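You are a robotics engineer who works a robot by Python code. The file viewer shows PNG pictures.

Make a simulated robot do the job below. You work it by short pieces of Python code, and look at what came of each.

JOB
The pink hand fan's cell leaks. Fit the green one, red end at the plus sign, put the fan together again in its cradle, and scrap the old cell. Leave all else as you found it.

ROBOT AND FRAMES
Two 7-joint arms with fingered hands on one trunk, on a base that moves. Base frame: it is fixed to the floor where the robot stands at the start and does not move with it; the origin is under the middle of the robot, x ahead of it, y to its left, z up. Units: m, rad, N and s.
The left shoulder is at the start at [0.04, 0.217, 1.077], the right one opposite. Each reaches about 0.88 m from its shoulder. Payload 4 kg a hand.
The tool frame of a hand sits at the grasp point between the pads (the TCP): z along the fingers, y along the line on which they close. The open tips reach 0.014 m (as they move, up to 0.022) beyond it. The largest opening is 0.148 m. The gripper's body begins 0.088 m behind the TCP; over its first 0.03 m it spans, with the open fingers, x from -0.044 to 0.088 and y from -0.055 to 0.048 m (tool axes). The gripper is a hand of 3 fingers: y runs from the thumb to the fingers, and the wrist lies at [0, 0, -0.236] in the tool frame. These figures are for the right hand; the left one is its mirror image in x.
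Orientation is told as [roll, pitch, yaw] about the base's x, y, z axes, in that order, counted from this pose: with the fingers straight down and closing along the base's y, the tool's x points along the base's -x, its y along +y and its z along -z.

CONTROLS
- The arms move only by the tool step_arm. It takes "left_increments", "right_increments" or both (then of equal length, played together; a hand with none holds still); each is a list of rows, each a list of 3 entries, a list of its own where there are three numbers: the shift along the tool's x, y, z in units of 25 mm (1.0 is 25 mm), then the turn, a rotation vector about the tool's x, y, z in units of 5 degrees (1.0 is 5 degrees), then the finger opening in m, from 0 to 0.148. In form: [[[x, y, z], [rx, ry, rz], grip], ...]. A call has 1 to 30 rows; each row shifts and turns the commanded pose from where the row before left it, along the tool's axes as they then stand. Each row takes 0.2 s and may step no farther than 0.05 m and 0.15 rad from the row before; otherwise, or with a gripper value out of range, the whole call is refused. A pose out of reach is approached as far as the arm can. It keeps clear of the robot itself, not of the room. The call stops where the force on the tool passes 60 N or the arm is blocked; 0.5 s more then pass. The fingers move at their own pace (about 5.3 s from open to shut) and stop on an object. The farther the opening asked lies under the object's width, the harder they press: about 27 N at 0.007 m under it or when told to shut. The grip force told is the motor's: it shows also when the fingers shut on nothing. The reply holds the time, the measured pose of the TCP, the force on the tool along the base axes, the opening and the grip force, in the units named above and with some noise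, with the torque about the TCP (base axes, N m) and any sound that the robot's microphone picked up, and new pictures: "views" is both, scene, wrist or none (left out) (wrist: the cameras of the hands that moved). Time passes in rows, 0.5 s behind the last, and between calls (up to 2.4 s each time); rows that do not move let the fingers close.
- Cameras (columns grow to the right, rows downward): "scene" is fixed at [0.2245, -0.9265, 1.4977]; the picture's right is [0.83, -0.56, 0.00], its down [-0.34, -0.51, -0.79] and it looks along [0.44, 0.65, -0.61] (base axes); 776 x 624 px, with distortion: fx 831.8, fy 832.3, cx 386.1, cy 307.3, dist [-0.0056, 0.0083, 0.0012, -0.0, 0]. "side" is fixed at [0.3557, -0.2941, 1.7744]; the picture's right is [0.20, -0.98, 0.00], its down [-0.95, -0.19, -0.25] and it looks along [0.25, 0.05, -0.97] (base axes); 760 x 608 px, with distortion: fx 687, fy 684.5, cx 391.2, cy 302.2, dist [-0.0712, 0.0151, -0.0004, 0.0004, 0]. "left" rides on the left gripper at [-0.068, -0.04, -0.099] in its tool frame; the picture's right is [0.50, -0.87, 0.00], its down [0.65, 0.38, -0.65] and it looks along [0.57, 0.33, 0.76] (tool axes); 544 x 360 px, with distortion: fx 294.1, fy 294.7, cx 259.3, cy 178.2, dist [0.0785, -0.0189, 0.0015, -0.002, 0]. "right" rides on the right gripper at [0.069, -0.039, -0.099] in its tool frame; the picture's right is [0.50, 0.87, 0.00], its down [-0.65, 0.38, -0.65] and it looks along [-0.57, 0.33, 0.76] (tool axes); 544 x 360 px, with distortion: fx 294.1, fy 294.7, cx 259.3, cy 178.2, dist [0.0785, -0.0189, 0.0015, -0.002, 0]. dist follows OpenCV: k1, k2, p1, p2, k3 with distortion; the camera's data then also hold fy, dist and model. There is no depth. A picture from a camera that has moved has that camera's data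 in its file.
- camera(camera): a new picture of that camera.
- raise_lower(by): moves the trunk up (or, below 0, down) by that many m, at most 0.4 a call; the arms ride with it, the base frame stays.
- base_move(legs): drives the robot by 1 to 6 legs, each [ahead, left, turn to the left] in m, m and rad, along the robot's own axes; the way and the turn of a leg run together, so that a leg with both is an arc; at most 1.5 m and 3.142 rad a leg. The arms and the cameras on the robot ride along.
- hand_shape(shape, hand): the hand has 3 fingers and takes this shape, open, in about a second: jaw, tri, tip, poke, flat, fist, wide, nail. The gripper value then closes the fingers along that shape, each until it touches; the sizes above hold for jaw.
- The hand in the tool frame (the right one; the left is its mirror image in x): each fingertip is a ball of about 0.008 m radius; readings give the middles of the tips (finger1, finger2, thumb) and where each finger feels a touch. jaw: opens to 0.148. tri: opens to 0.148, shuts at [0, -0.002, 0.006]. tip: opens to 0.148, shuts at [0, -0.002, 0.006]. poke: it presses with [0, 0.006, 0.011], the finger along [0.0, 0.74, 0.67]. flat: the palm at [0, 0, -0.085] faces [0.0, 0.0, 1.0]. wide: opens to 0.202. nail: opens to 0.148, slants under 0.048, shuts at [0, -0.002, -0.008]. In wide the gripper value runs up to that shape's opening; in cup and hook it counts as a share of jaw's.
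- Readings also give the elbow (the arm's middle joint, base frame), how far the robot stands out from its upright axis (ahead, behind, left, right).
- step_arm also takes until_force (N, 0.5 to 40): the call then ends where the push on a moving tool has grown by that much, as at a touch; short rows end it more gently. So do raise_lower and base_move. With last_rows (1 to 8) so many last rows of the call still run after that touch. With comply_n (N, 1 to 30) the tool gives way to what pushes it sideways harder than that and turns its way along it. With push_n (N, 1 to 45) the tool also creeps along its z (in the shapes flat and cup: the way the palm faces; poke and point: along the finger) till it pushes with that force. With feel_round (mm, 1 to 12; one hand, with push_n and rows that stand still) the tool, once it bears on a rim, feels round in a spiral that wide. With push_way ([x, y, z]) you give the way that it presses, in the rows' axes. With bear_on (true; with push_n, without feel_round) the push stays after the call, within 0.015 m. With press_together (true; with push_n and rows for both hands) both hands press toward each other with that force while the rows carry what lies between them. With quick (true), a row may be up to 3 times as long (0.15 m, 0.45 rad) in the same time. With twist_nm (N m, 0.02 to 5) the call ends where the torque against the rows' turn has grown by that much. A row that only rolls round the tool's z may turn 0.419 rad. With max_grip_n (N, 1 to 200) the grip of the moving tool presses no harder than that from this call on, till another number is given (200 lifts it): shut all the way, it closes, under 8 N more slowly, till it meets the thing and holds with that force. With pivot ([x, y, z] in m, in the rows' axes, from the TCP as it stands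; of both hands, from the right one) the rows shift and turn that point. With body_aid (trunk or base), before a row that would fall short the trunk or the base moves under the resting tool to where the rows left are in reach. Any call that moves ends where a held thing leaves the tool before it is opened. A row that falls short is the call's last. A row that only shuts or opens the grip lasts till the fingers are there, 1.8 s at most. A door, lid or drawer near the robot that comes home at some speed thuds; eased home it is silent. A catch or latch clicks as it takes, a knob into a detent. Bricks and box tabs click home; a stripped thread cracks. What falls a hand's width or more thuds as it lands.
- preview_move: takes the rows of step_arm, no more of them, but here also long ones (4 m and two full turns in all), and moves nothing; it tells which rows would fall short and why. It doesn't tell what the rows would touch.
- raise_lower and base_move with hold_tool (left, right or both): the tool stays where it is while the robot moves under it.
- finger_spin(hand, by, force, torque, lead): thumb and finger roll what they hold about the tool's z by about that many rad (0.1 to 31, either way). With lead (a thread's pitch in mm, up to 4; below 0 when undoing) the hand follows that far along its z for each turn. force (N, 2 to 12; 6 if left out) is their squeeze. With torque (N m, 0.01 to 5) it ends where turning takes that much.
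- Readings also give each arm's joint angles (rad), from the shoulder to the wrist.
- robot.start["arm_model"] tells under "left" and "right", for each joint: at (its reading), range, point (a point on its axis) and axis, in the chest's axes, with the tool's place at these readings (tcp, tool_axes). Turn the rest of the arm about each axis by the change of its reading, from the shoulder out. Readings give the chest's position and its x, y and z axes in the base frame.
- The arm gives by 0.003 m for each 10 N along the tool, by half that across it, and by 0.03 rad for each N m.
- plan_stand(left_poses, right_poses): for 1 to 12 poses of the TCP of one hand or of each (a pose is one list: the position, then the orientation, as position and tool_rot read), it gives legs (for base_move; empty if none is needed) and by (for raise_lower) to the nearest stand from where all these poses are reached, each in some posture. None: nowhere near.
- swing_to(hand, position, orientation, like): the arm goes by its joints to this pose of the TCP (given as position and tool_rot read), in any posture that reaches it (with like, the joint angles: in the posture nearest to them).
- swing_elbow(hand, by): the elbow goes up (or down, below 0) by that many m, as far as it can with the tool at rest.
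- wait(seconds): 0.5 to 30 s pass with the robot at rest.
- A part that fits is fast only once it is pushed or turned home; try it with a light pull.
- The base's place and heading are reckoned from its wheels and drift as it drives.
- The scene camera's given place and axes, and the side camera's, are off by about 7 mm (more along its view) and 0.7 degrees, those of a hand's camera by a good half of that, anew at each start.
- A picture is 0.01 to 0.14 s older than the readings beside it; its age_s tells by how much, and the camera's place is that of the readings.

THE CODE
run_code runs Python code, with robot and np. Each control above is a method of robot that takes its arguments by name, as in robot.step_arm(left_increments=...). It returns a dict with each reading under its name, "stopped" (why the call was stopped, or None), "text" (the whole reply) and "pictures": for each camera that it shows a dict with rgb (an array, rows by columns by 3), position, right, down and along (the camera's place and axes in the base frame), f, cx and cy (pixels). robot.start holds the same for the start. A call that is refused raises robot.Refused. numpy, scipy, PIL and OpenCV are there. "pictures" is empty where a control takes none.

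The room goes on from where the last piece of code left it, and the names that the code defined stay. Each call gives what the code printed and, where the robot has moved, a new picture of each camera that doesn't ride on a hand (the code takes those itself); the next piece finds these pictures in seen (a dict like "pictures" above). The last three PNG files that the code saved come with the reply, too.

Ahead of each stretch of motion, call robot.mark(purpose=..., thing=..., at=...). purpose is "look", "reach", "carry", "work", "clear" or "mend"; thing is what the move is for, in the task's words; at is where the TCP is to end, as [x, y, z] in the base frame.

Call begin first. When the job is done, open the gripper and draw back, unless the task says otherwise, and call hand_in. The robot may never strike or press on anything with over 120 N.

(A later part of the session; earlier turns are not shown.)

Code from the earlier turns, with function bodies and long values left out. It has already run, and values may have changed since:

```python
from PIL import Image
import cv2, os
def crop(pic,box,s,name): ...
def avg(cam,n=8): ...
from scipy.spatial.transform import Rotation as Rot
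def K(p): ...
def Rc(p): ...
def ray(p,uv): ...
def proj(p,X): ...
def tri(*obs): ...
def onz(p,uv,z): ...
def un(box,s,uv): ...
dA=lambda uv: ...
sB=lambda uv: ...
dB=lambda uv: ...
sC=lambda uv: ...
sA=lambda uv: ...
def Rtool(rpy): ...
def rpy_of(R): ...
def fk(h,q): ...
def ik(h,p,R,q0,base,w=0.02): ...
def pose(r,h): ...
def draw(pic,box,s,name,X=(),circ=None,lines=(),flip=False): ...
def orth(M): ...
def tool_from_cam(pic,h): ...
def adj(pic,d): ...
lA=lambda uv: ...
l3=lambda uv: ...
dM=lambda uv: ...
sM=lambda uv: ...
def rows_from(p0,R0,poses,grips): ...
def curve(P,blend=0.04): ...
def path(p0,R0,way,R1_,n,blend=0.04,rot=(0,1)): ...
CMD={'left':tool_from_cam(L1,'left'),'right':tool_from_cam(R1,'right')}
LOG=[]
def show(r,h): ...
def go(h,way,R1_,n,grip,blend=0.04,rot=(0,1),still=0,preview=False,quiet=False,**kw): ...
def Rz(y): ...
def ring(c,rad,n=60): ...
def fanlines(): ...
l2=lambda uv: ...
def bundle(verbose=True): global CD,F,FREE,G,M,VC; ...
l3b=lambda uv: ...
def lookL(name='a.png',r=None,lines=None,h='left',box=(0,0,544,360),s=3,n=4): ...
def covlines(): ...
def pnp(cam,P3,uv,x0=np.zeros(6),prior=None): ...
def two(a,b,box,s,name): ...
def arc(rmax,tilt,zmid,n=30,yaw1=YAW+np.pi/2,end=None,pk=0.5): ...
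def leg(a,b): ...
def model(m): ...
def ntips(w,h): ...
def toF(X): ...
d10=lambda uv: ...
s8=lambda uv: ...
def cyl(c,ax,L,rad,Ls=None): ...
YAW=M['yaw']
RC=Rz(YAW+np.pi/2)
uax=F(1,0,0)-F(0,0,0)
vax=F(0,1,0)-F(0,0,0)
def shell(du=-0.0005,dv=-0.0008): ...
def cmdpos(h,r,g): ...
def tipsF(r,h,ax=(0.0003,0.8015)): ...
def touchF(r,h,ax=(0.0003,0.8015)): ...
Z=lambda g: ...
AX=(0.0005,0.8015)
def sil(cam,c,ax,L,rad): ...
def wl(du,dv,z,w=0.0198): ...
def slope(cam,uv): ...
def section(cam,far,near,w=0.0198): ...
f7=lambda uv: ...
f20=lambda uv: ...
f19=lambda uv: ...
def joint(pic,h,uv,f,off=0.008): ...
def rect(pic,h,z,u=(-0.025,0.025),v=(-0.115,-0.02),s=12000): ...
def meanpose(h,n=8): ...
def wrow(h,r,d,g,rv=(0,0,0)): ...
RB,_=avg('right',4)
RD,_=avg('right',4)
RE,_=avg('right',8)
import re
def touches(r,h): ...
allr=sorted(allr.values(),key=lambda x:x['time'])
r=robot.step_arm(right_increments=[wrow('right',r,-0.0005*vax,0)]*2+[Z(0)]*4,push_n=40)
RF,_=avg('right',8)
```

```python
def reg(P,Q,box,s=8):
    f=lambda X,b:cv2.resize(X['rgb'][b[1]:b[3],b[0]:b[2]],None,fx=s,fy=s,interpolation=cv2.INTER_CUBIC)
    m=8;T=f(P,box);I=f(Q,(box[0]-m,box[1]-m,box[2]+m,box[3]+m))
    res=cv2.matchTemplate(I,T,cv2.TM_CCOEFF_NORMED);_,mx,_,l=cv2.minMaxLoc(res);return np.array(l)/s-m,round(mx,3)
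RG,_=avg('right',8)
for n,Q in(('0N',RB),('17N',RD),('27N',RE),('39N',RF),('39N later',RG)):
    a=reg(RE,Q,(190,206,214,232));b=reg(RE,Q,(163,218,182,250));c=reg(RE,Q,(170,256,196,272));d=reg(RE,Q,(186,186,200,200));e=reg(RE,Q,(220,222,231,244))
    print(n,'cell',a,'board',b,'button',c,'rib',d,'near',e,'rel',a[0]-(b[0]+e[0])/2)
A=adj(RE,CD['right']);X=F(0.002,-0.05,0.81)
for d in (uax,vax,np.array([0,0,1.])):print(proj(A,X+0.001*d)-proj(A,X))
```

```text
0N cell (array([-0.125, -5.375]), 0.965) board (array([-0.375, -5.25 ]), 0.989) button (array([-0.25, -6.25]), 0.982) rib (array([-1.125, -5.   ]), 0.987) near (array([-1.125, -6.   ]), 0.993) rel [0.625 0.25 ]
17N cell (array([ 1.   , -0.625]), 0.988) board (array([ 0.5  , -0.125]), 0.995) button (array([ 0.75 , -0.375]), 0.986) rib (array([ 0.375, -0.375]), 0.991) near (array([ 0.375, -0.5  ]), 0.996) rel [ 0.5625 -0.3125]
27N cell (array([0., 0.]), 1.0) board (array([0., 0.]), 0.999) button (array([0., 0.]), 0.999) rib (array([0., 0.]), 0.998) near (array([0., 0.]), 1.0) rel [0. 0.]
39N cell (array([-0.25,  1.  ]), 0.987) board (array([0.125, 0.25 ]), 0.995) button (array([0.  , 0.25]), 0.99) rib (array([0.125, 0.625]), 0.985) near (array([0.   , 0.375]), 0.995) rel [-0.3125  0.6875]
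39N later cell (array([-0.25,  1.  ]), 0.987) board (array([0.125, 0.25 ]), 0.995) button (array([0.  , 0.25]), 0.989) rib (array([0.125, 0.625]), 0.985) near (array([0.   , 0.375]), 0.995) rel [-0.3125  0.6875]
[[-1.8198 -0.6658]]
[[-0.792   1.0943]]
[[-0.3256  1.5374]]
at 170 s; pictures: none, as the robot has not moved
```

```python
r=robot.step_arm(right_increments=[wrow('right',r,-0.001*vax,0,uax*np.radians(1.25))]*4+[Z(0)]*2,pivot=[-0.006,0,-0.003]);LOG.append(r)
show(r,'right');tipsF(r,'right',AX);touchF(r,'right',AX)
RG,_=avg('right',8); print(toF(tool_from_cam(RG,'right')[0]),toF(pose(r,'right')[0]),r['left_contact_force'])
Image.fromarray(np.hstack([np.array(Image.fromarray(P['rgb']).crop((140,80,300,300)).resize((800,1100),Image.LANCZOS)) for P in (RF,RG)])).save('a.png')
```

```text
time: 171.7
right_position: [0.5432, -0.3792, 0.8062]
right_tool_rot: [-0.014, -0.101, 1.425]
right_contact_force: [-1.5, 10.1, 37.2]
right_mean force: [-0.81, 10.87, 37.51]
right_moment: [0.13, -0.09, 0.02]
right_grip_width: 0.0011
right_grasp_force: 4.9
right_shape: nail
right_fingertips: [[0.0033, 0.0028, -0.0108], [-0.0074, 0.0022, -0.0106], [-0.0004, -0.0063, -0.0098]]
right_touch: [-, [-0.0039, 0.001, -0.0048], -]
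right_joint angles: [1.494, 0.565, -1.6, 2.103, -2.201, 1.73, 0.983]
right_elbow: [0.452, -0.6688, 1.049]
right joints allow a turn about the tool's z of: [2.443, -4.189]
robot x, y, heading: [0.1584, -0.226, -0.175]
chest position: [0.1599, -0.2248, 1.0758]
stopped: None | cmd [ 0.5438 -0.3763  0.8125] [0.     0.     1.4221]
tip u,v,dz mm [  -5.9 -106.5   15.1] angle 69 dist 16.2
tip u,v,dz mm [ -5.3 -95.9  16. ] angle 72 dist 16.8
tip u,v,dz mm [   3.2 -102.7   14.6] angle 78 dist 14.9
  touch [ -4.  -98.8   9.9]
[-0.0001 -0.1042  0.8055] [-0.0025 -0.1022  0.8062] [-1.1, -0.9, 3.1]
at 172 s; pictures: scene, side, a.png
```

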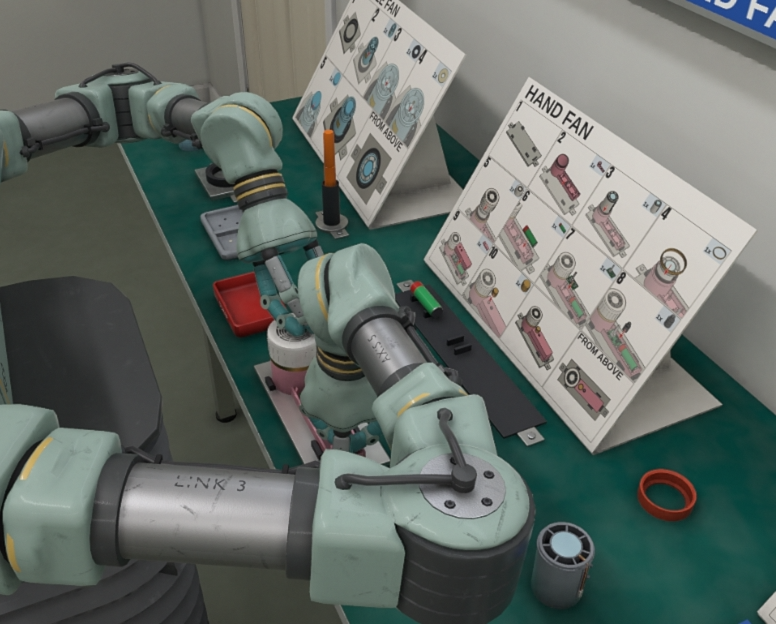

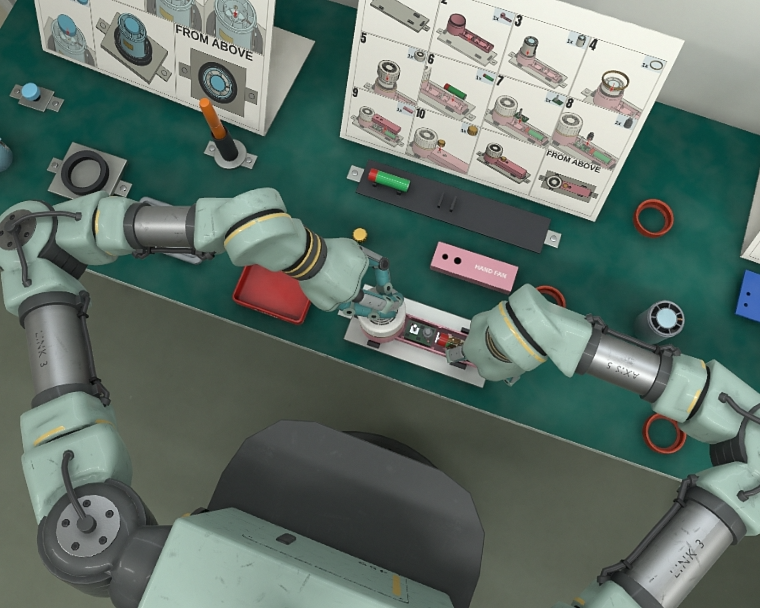

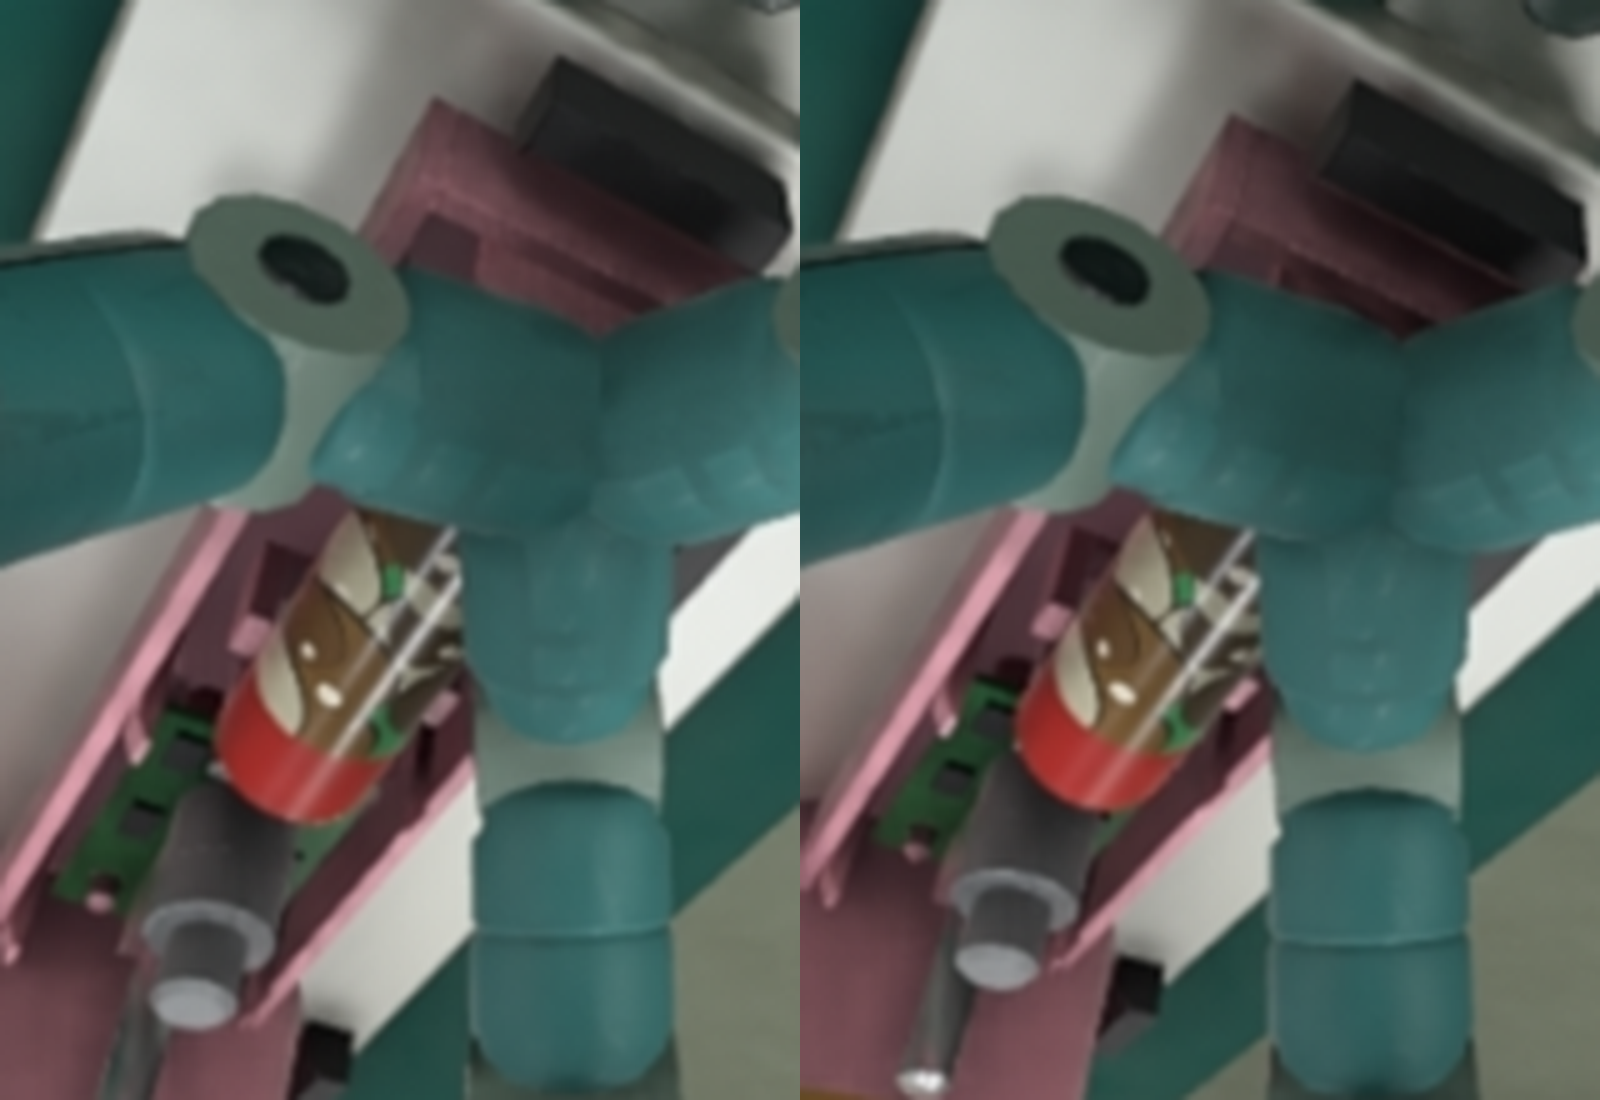

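```python
def reg(P,Q,box,s=8,m=12):
    f=lambda X,b:cv2.resize(X['rgb'][b[1]:b[3],b[0]:b[2]],None,fx=s,fy=s,interpolation=cv2.INTER_CUBIC)
    T=f(P,box);I=f(Q,(box[0]-m,box[1]-m,box[2]+m,box[3]+m))
    res=cv2.matchTemplate(I,T,cv2.TM_CCOEFF_NORMED);_,mx,_,l=cv2.minMaxLoc(res);return np.array(l)/s-m,round(mx,3)
def rise(Q):
    a=reg(RE,Q,(194,206,214,226));b=reg(RE,Q,(182,199,192,213));e=reg(RE,Q,(223,215,232,236));f=reg(RE,Q,(163,218,180,250))
    print('cell',a,'post',b,'near',e,'board',f,'rel',a[0]-(b[0]+e[0])/2)
for Q in(RB,RD,RF,RG):rise(Q)
S,_=avg('scene',12); crop(S,(260,370,400,480),9,'a.png')
D,_=avg('side',12); crop(D,(390,300,500,380),12,'b.png')
L,_=avg('left',4); crop(L,(0,0,544,360),2.5,'c.png')
show(r,'left')
```

```text
cell (array([ 0.  , -5.25]), 0.97) post (array([-0.875, -5.5  ]), 0.985) near (array([-1.   , -5.875]), 0.952) board (array([-0.375, -5.375]), 0.991) rel [0.9375 0.4375]
cell (array([ 1.   , -0.625]), 0.987) post (array([ 0.5 , -0.25]), 0.995) near (array([ 0.5  , -0.625]), 0.994) board (array([ 0.5  , -0.125]), 0.996) rel [ 0.5    -0.1875]
cell (array([-0.25,  1.  ]), 0.988) post (array([0.125, 0.5  ]), 0.989) near (array([0.125, 0.375]), 0.988) board (array([0.125, 0.25 ]), 0.995) rel [-0.375   0.5625]
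cell (array([-1.25 ,  0.375]), 0.97) post (array([ 0.5 , -2.25]), 0.966) near (array([ 0.   , -2.625]), 0.898) board (array([ 1.75 , -5.125]), 0.971) rel [-1.5     2.8125]
time: 171.7
left_position: [0.5747, -0.2372, 0.8738]
left_tool_rot: [-0.057, 0.703, 1.387]
left_contact_force: [-1.1, -0.9, 3.1]
left_mean force: [-1.44, -0.29, 4.75]
left_moment: [0.01, 0.03, 0.0]
left_grip_width: 0.0036
left_grasp_force: 3.0
left_shape: jaw
left_fingertips: [[0.0092, 0.0087, 0.0002], [0.0078, -0.0099, 0.0043], [0.0003, -0.0005, -0.0027]]
left_joint angles: [1.244, 0.827, -1.225, 2.18, -1.915, 1.281, 0.937]
left_elbow: [0.5318, 0.1793, 1.0018]
robot x, y, heading: [0.1584, -0.226, -0.175]
chest position: [0.1599, -0.2248, 1.0758]
stopped: None | cmd [ 0.5763 -0.2388  0.8727] [-0.056  0.702  1.389]
at 172 s; pictures: a.png, b.png, c.png
```

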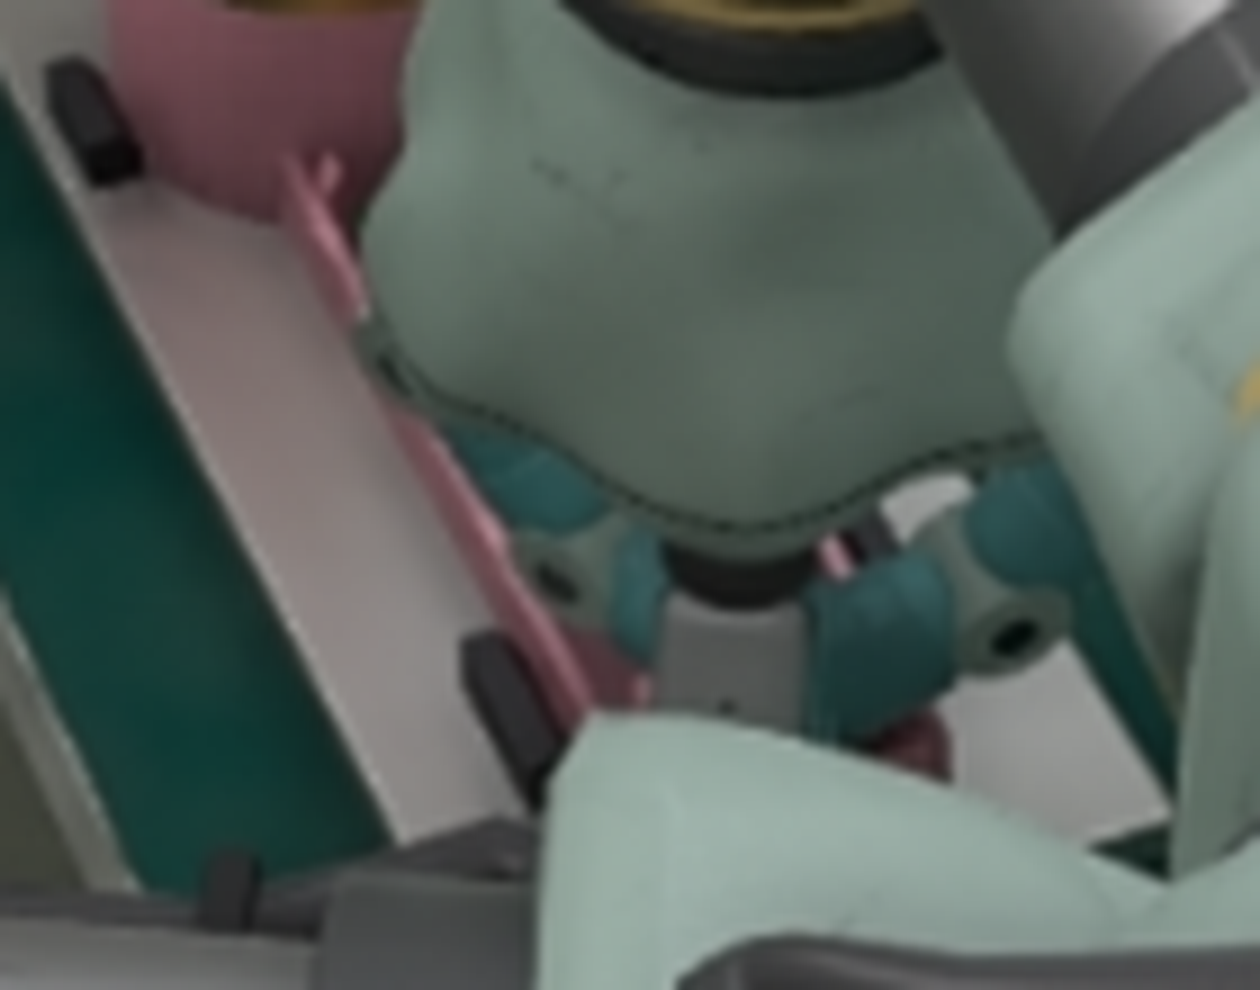

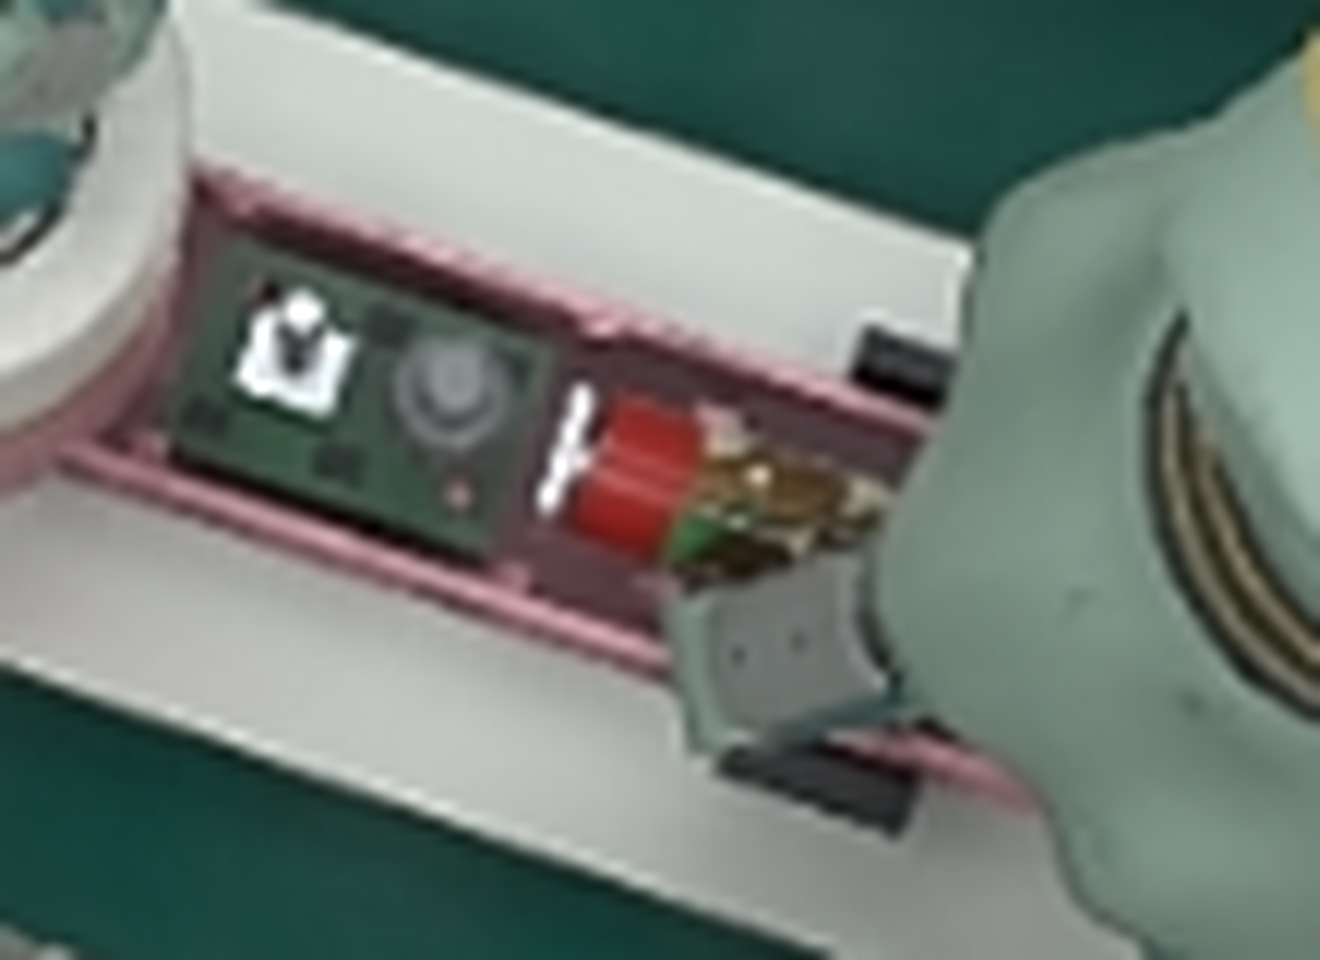

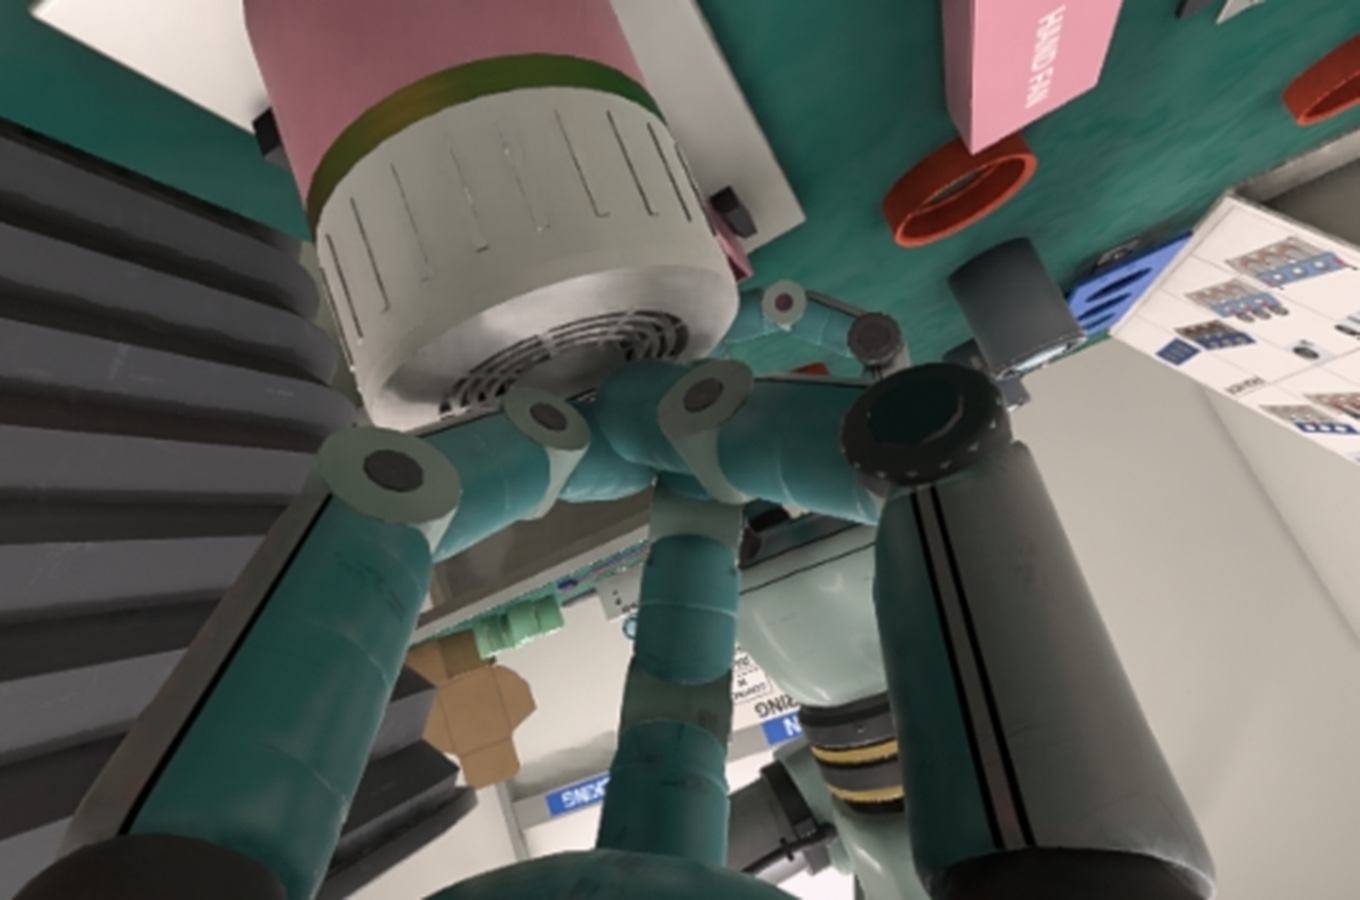

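```python
import linecache
ks=[k for k in linecache.cache if not k.endswith('.py') or 'piece' in k or 'code' in k]
print(go.__code__.co_filename,len(ks))
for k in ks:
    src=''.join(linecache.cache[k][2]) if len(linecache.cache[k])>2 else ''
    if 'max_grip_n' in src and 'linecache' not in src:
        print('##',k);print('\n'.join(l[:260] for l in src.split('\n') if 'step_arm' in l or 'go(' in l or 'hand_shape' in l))
```

```text
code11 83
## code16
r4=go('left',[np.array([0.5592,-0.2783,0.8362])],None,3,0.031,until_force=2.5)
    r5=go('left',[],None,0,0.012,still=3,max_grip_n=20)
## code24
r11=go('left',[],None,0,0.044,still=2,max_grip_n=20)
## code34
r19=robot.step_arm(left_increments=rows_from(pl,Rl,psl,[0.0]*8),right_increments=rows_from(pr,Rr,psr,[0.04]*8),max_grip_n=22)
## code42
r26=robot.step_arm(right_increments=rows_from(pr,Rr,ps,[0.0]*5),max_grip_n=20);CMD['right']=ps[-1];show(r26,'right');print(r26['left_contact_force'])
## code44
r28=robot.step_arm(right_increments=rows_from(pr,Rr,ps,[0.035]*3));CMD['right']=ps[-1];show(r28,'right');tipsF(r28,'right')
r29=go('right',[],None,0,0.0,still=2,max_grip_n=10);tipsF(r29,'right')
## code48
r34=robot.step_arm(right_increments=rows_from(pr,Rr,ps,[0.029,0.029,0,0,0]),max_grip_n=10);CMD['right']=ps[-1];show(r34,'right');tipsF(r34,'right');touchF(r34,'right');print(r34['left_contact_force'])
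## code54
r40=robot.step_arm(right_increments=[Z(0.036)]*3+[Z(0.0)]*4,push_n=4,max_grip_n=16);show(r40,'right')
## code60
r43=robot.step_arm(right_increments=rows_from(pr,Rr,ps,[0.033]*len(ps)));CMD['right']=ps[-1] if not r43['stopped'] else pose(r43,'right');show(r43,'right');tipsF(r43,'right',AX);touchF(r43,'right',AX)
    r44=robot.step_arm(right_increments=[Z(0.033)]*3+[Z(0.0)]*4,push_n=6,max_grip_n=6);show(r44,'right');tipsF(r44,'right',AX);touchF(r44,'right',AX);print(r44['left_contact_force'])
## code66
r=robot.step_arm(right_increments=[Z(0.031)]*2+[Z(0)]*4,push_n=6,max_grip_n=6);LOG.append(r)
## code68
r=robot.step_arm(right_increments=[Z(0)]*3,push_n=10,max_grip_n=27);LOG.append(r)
at 172 s; pictures: none, as the robot has not moved
```

```python
RP=Rot.from_rotvec(-uax*np.radians(10)).as_matrix()@Rz(YAW+np.pi/2+np.radians(30))
def tips_of(rho,z=0.005): return np.array([[0.866*rho,0.5*rho,z],[-0.866*rho,0.5*rho,z],[0,-rho,z]])
T=tips_of(0.0148)@RP.T
PP=F(-0.0003,-0.0947,0.8093)-T[1:].mean(0)
print(toF(PP),rpy_of(RP));print([np.round(toF(PP+t),4) for t in T])
Rcmd=Rot.from_rotvec(uax*np.radians(5)).as_matrix()@RC
CMD['right']=(cmdpos('right',r,0),Rcmd);print(toF(CMD['right'][0]))
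up=PP+[0,0,0.017]
robot.mark(purpose='reach',thing='old cell',at=list(map(float,PP)))
way=[F(-0.002,-0.102,0.809),up]
o=go('right',way,RP,10,0,blend=0.003,rot=(0.55,1),preview=True)
ps=path(*CMD['right'],way,RP,10,0.003,(0.55,1));print(np.round([np.linalg.norm(x[1])*np.radians(5) for x in rows_from(*CMD['right'],ps,[0]*10)],3))
```

```text
[-0.0003 -0.1011  0.8155] [0.0879 0.151  1.9524]
[array([-0.0003, -0.1166,  0.8132]), array([-0.0131, -0.0947,  0.8093]), array([ 0.0125, -0.0947,  0.8093])]
[-0.0035 -0.1079  0.7882]
every row is in reach
right fingertips at the last pose, as now bent (base frame): [[0.544, -0.381, 0.843], [0.541, -0.37, 0.842], [0.551, -0.375, 0.841]]
[0.    0.    0.    0.    0.    0.121 0.185 0.139 0.093 0.046]
at 172 s; pictures: scene, side
```

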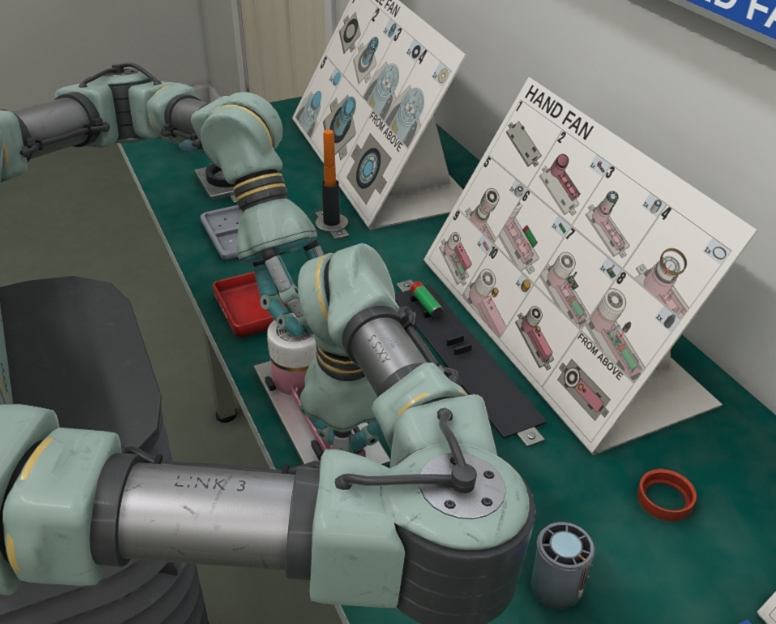

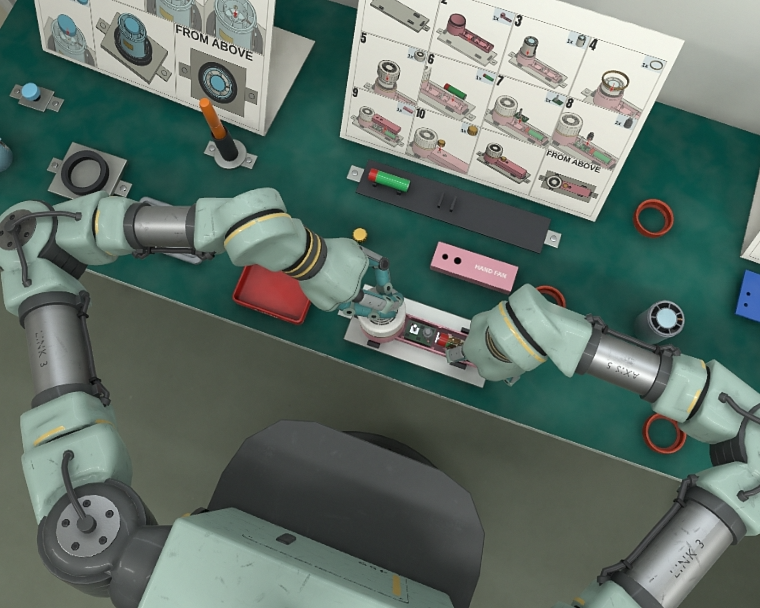

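```python
p0,R0_=CMD['right'];p1=F(-0.002,-0.102,0.814)
ps=[(p0+(p1-p0)*t,R0_) for t in (0.3,0.65,1)]
rv=Rot.from_matrix(RP@R0_.T).as_rotvec()
ps+=[(p1+(up-p1)*s,Rot.from_rotvec(rv*t).as_matrix()@R0_) for s,t in zip((0.35,0.62,0.8,0.92,1),(0.16,0.40,0.64,0.86,1))]
r=robot.step_arm(right_increments=rows_from(p0,R0_,ps,[0]*3+[0.04]*5));LOG.append(r);CMD['right']=ps[-1] if not r['stopped'] else pose(r,'right')
show(r,'right')
if not r['stopped']:
    r=robot.hand_shape(shape='jaw',hand='right');LOG.append(r);show(r,'right')
RH=lookL('a.png',r,shell(0,0)+cyl(F(0,-0.0685,0.8012),vax,0.064,0.009),h='right',s=2.8)
```

```text
time: 173.9
right_position: [0.5453, -0.3781, 0.832]
right_tool_rot: [0.088, 0.146, 1.949]
right_contact_force: [-0.2, 0.3, -0.6]
right_moment: [0.05, 0.0, 0.0]
right_grip_width: 0.0383
right_grasp_force: 0.0
right_shape: nail
right_fingertips: [[0.0241, 0.0143, -0.0071], [-0.0248, 0.0127, -0.0082], [-0.0003, -0.0284, -0.0082]]
right_joint angles: [1.71, 0.356, -1.78, 2.011, -2.108, 1.868, 0.494]
right_elbow: [0.4862, -0.6036, 1.1226]
right joints allow a turn about the tool's z of: [2.967, -3.665]
robot x, y, heading: [0.1584, -0.2259, -0.175]
chest position: [0.1643, -0.2261, 1.0757]
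stopped: None | cmd [ 0.5455 -0.3785  0.8325] [0.0879 0.151  1.9524]
time: 174.8
right_position: [0.5453, -0.3781, 0.8321]
right_tool_rot: [0.086, 0.147, 1.945]
right_contact_force: [0.3, 0.0, 0.4]
right_moment: [-0.02, -0.01, 0.0]
right_grip_width: 0.1422
right_grasp_force: 0.1
right_shape: jaw
right_fingertips: [[0.0696, 0.0401, 0.0063], [-0.0704, 0.0411, 0.0063], [-0.0003, -0.081, 0.0067]]
right_joint angles: [1.71, 0.358, -1.78, 2.011, -2.108, 1.868, 0.496]
right_elbow: [0.4885, -0.6048, 1.1179]
robot x, y, heading: [0.1585, -0.226, -0.175]
chest position: [0.1643, -0.2261, 1.0757]
stopped: None | cmd [ 0.5455 -0.3785  0.8325] [0.0879 0.151  1.9524]
tool by cam [ 0.5466 -0.3786  0.8326] [0.0849 0.1468 1.9493]
at 175 s; pictures: scene, side, a.png
```

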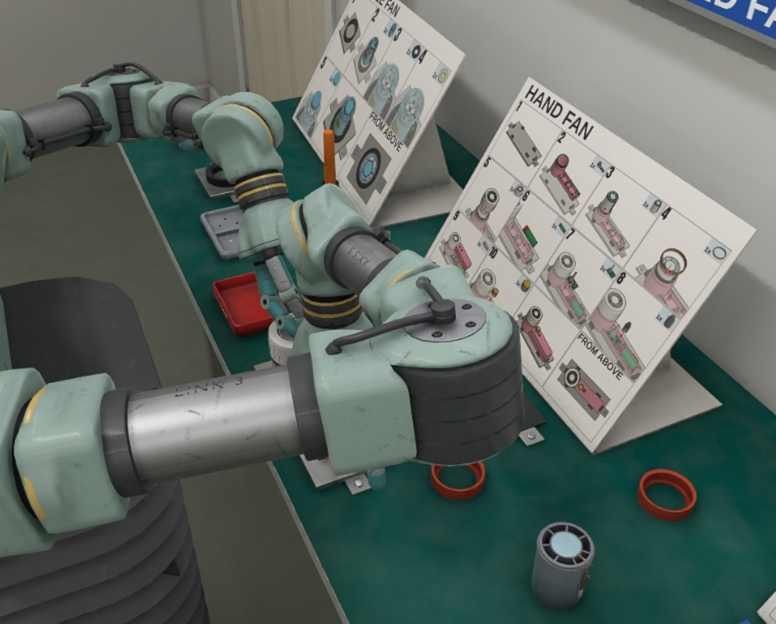

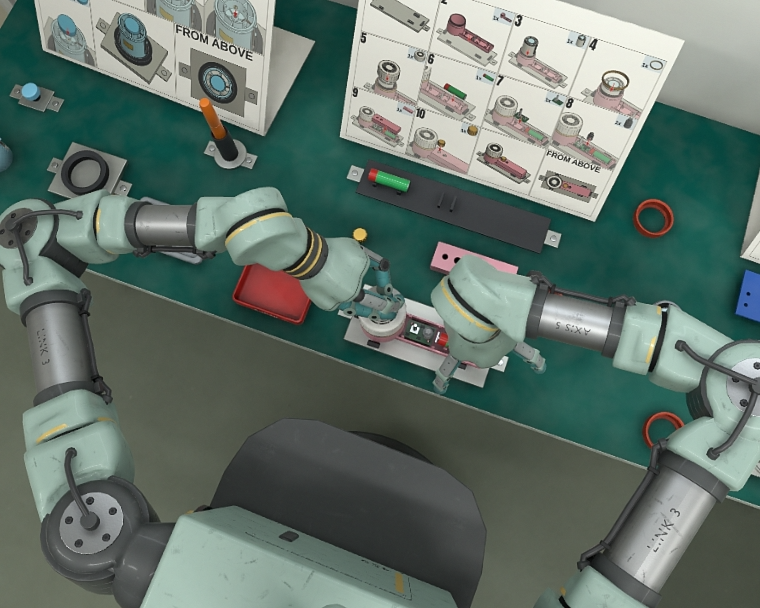

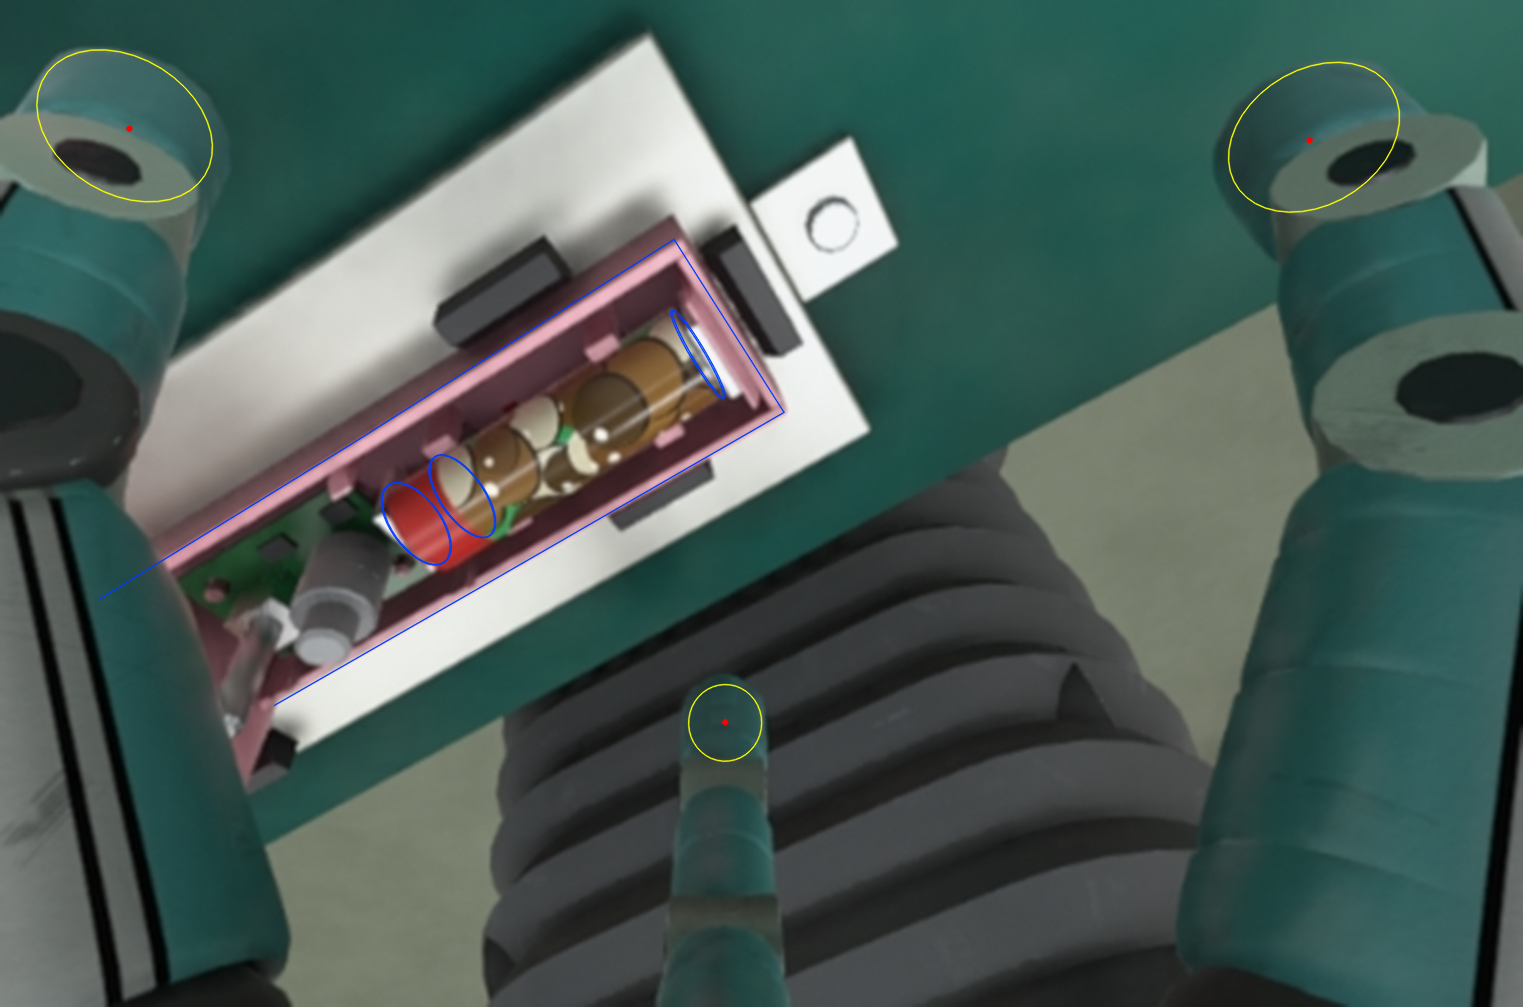

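```python
RH,_=avg('right',16);box=(110,70,300,220)
im=np.clip((RH['rgb']/255.)**0.75*255,0,255).astype(np.uint8)
crop(im,box,8,'a.png')
A=adj(RH,CD['right'])
Q=dict(A);Q['rgb']=im
draw(Q,box,8,'b.png',(),None,shell(0,0)[:1]+cyl(F(-0.0005,-0.0685,0.801),vax,0.063,0.009)+[np.array([F(a,v,0.801) for a in(-0.0173,0.0173)]) for v in(-0.0888,-0.1026)])
```

```text
at 175 s; pictures: a.png, b.png
```

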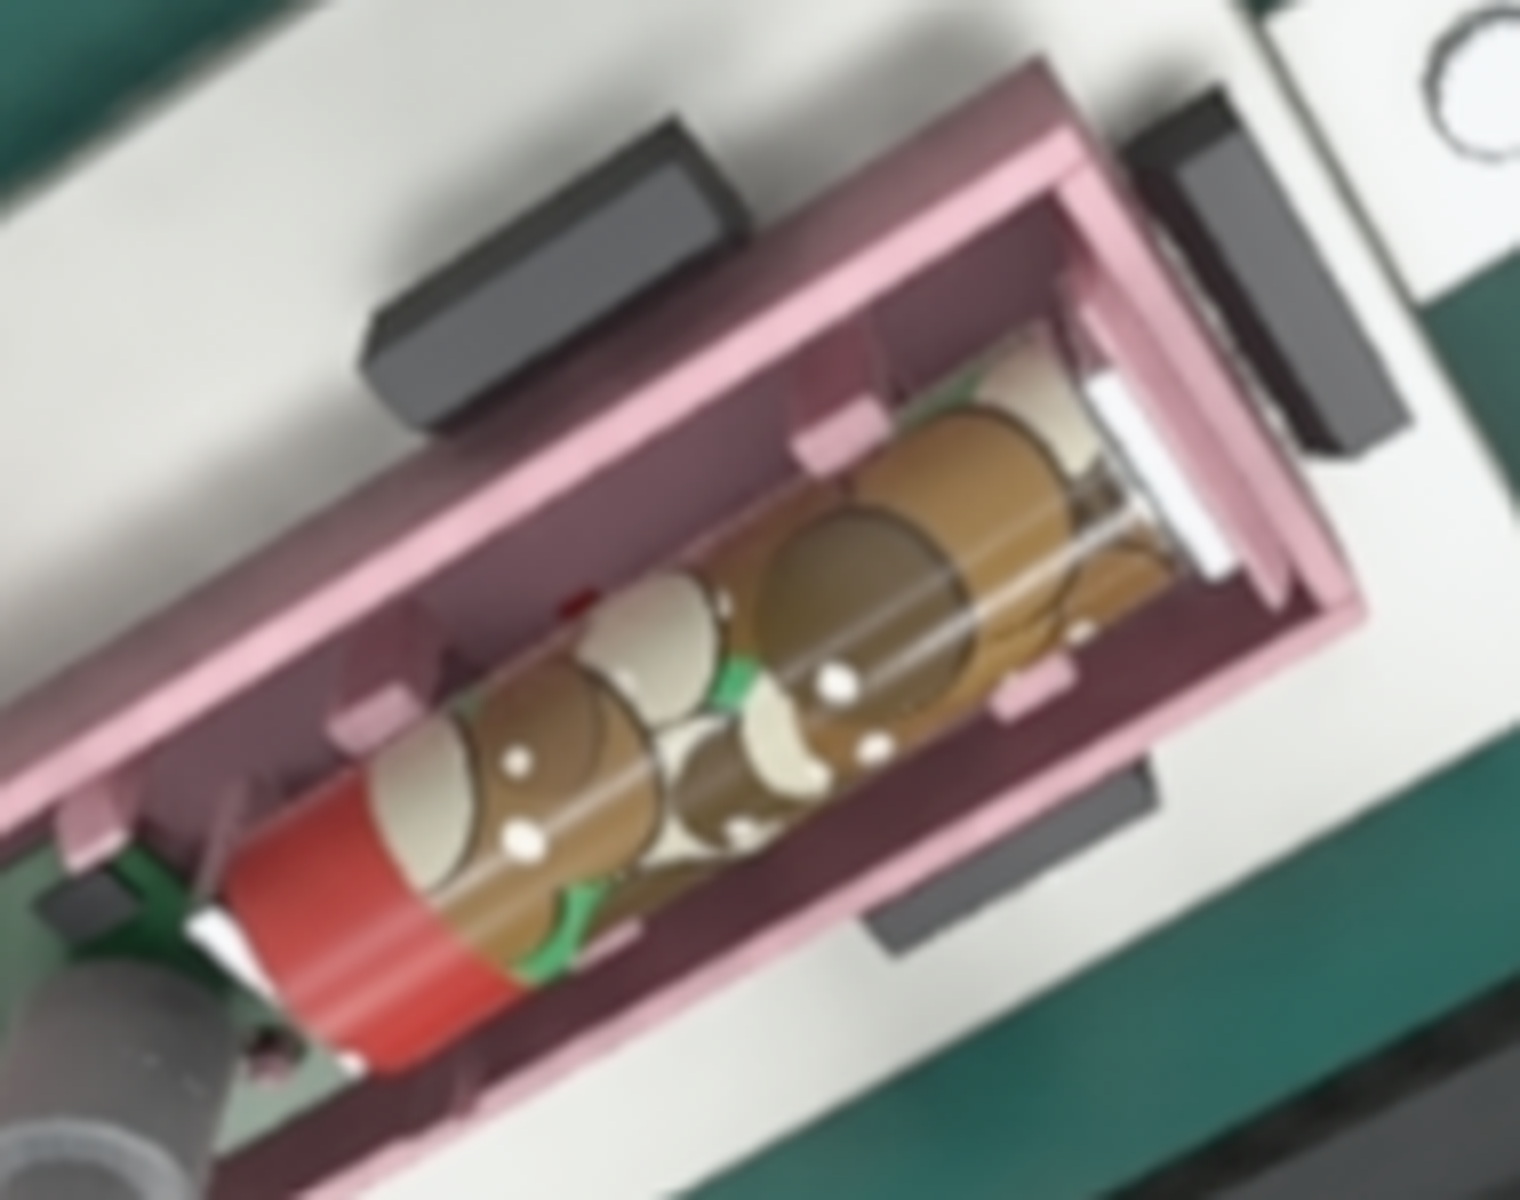

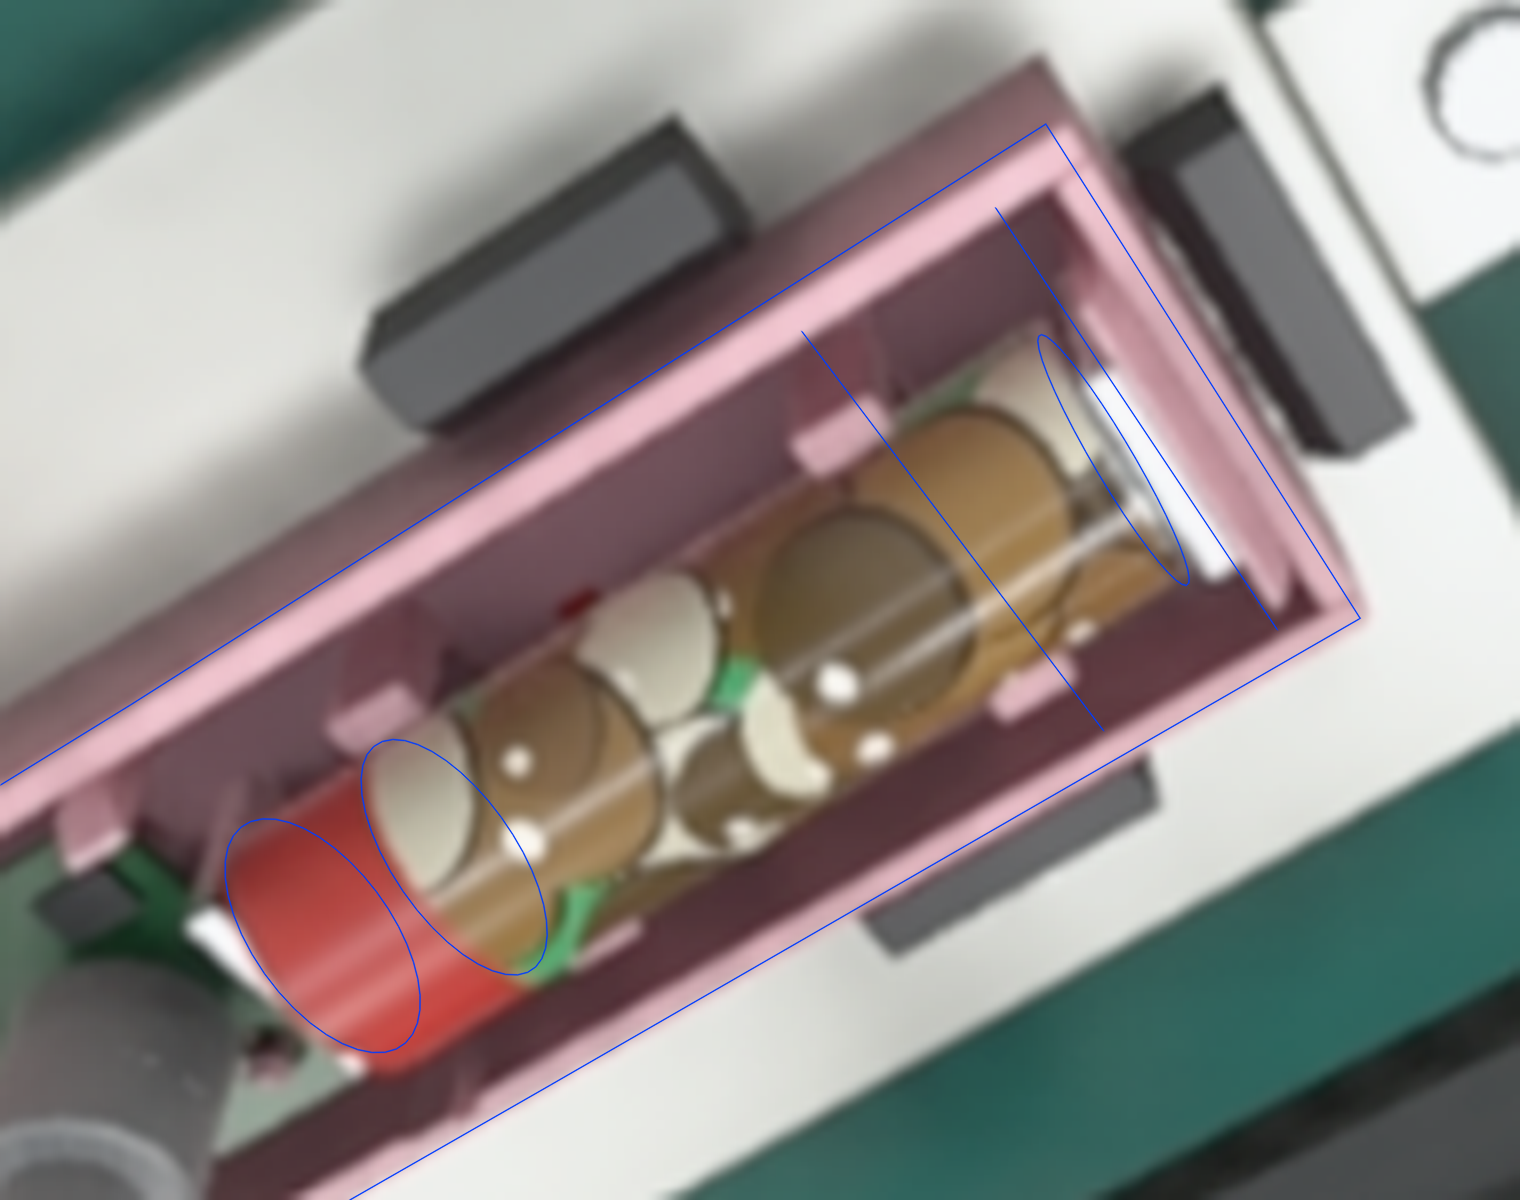

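```python
PP=PP-0.0005*vax
p0,R0_=CMD['right'];p1=PP+[0,0,0.0055]
s=(np.arange(1,22)/21)**2.2
ps=[(p0+(p1-p0)*t,RP) for t in s]
r=robot.step_arm(right_increments=rows_from(p0,R0_,ps,[0.023]*len(ps)));LOG.append(r);CMD['right']=ps[-1] if not r['stopped'] else pose(r,'right')
show(r,'right');AX=(-0.0003,0.8025);tipsF(r,'right',AX);touchF(r,'right',AX)
def nails(r,p,R,h='right'):
    out=[]
    for t in np.array(r[h+'_fingertips']):
        i=-t*[1,1,0];i/=np.linalg.norm(i);l=np.cross([0,0,1],i);z=np.array([0,0,1.])
        out.append(p+np.array([t+a*i+b*l+c*z for a,b,c in[(-.003,.0042,.0072),(.0022,.0042,.009),(.0022,-.0042,.009),(-.003,-.0042,.0072)]])@R.T)
    return out
RI,_=avg('right',6);p,R=tool_from_cam(RI,'right');print(toF(p),toF(pose(r,'right')[0]),toF(CMD['right'][0]))
draw(adj(RI,CD['right']),(150,70,350,230),7,'a.png',p+np.array(r['right_fingertips'])@R.T,0.0052,shell(0,0)[:1]+nails(r,p-[0,0,0.003],R))
draw(Q,box,8,'b.png',(),None,nails(r,CMD['right'][0]-[0,0,0.003]+(tool_from_cam(RH,'right')[0]-p0),RP))
```

```text
time: 181.8
right_position: [0.5459, -0.3783, 0.8212]
right_tool_rot: [0.086, 0.147, 1.945]
right_contact_force: [-0.1, 0.1, 0.9]
right_moment: [-0.03, -0.01, 0.01]
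right_grip_width: 0.0238
right_grasp_force: 0.0
right_shape: jaw
right_fingertips: [[0.0171, 0.0106, 0.0055], [-0.0171, 0.0102, 0.006], [-0.0005, -0.0199, 0.0056]]
right_joint angles: [1.689, 0.358, -1.792, 2.009, -2.128, 1.852, 0.504]
right_elbow: [0.4911, -0.6048, 1.1119]
right joints allow a turn about the tool's z of: [2.967, -3.665]
robot x, y, heading: [0.1585, -0.226, -0.175]
chest position: [0.1644, -0.2259, 1.0757]
stopped: None | cmd [ 0.5454 -0.379   0.821 ] [0.0879 0.151  1.9524]
tip u,v,dz mm [  -0.4 -121.6   16.7] angle 89 dist 16.7
tip u,v,dz mm [-17.  -92.2  11.1] angle 33 dist 20.3
tip u,v,dz mm [ 17.4 -91.7  11.4] angle 33 dist 20.8
[ 0.0009 -0.1002  0.82  ] [ 0.0001 -0.1009  0.8212] [-0.0003 -0.1016  0.821 ]
at 182 s; pictures: scene, side, a.png, b.png
```

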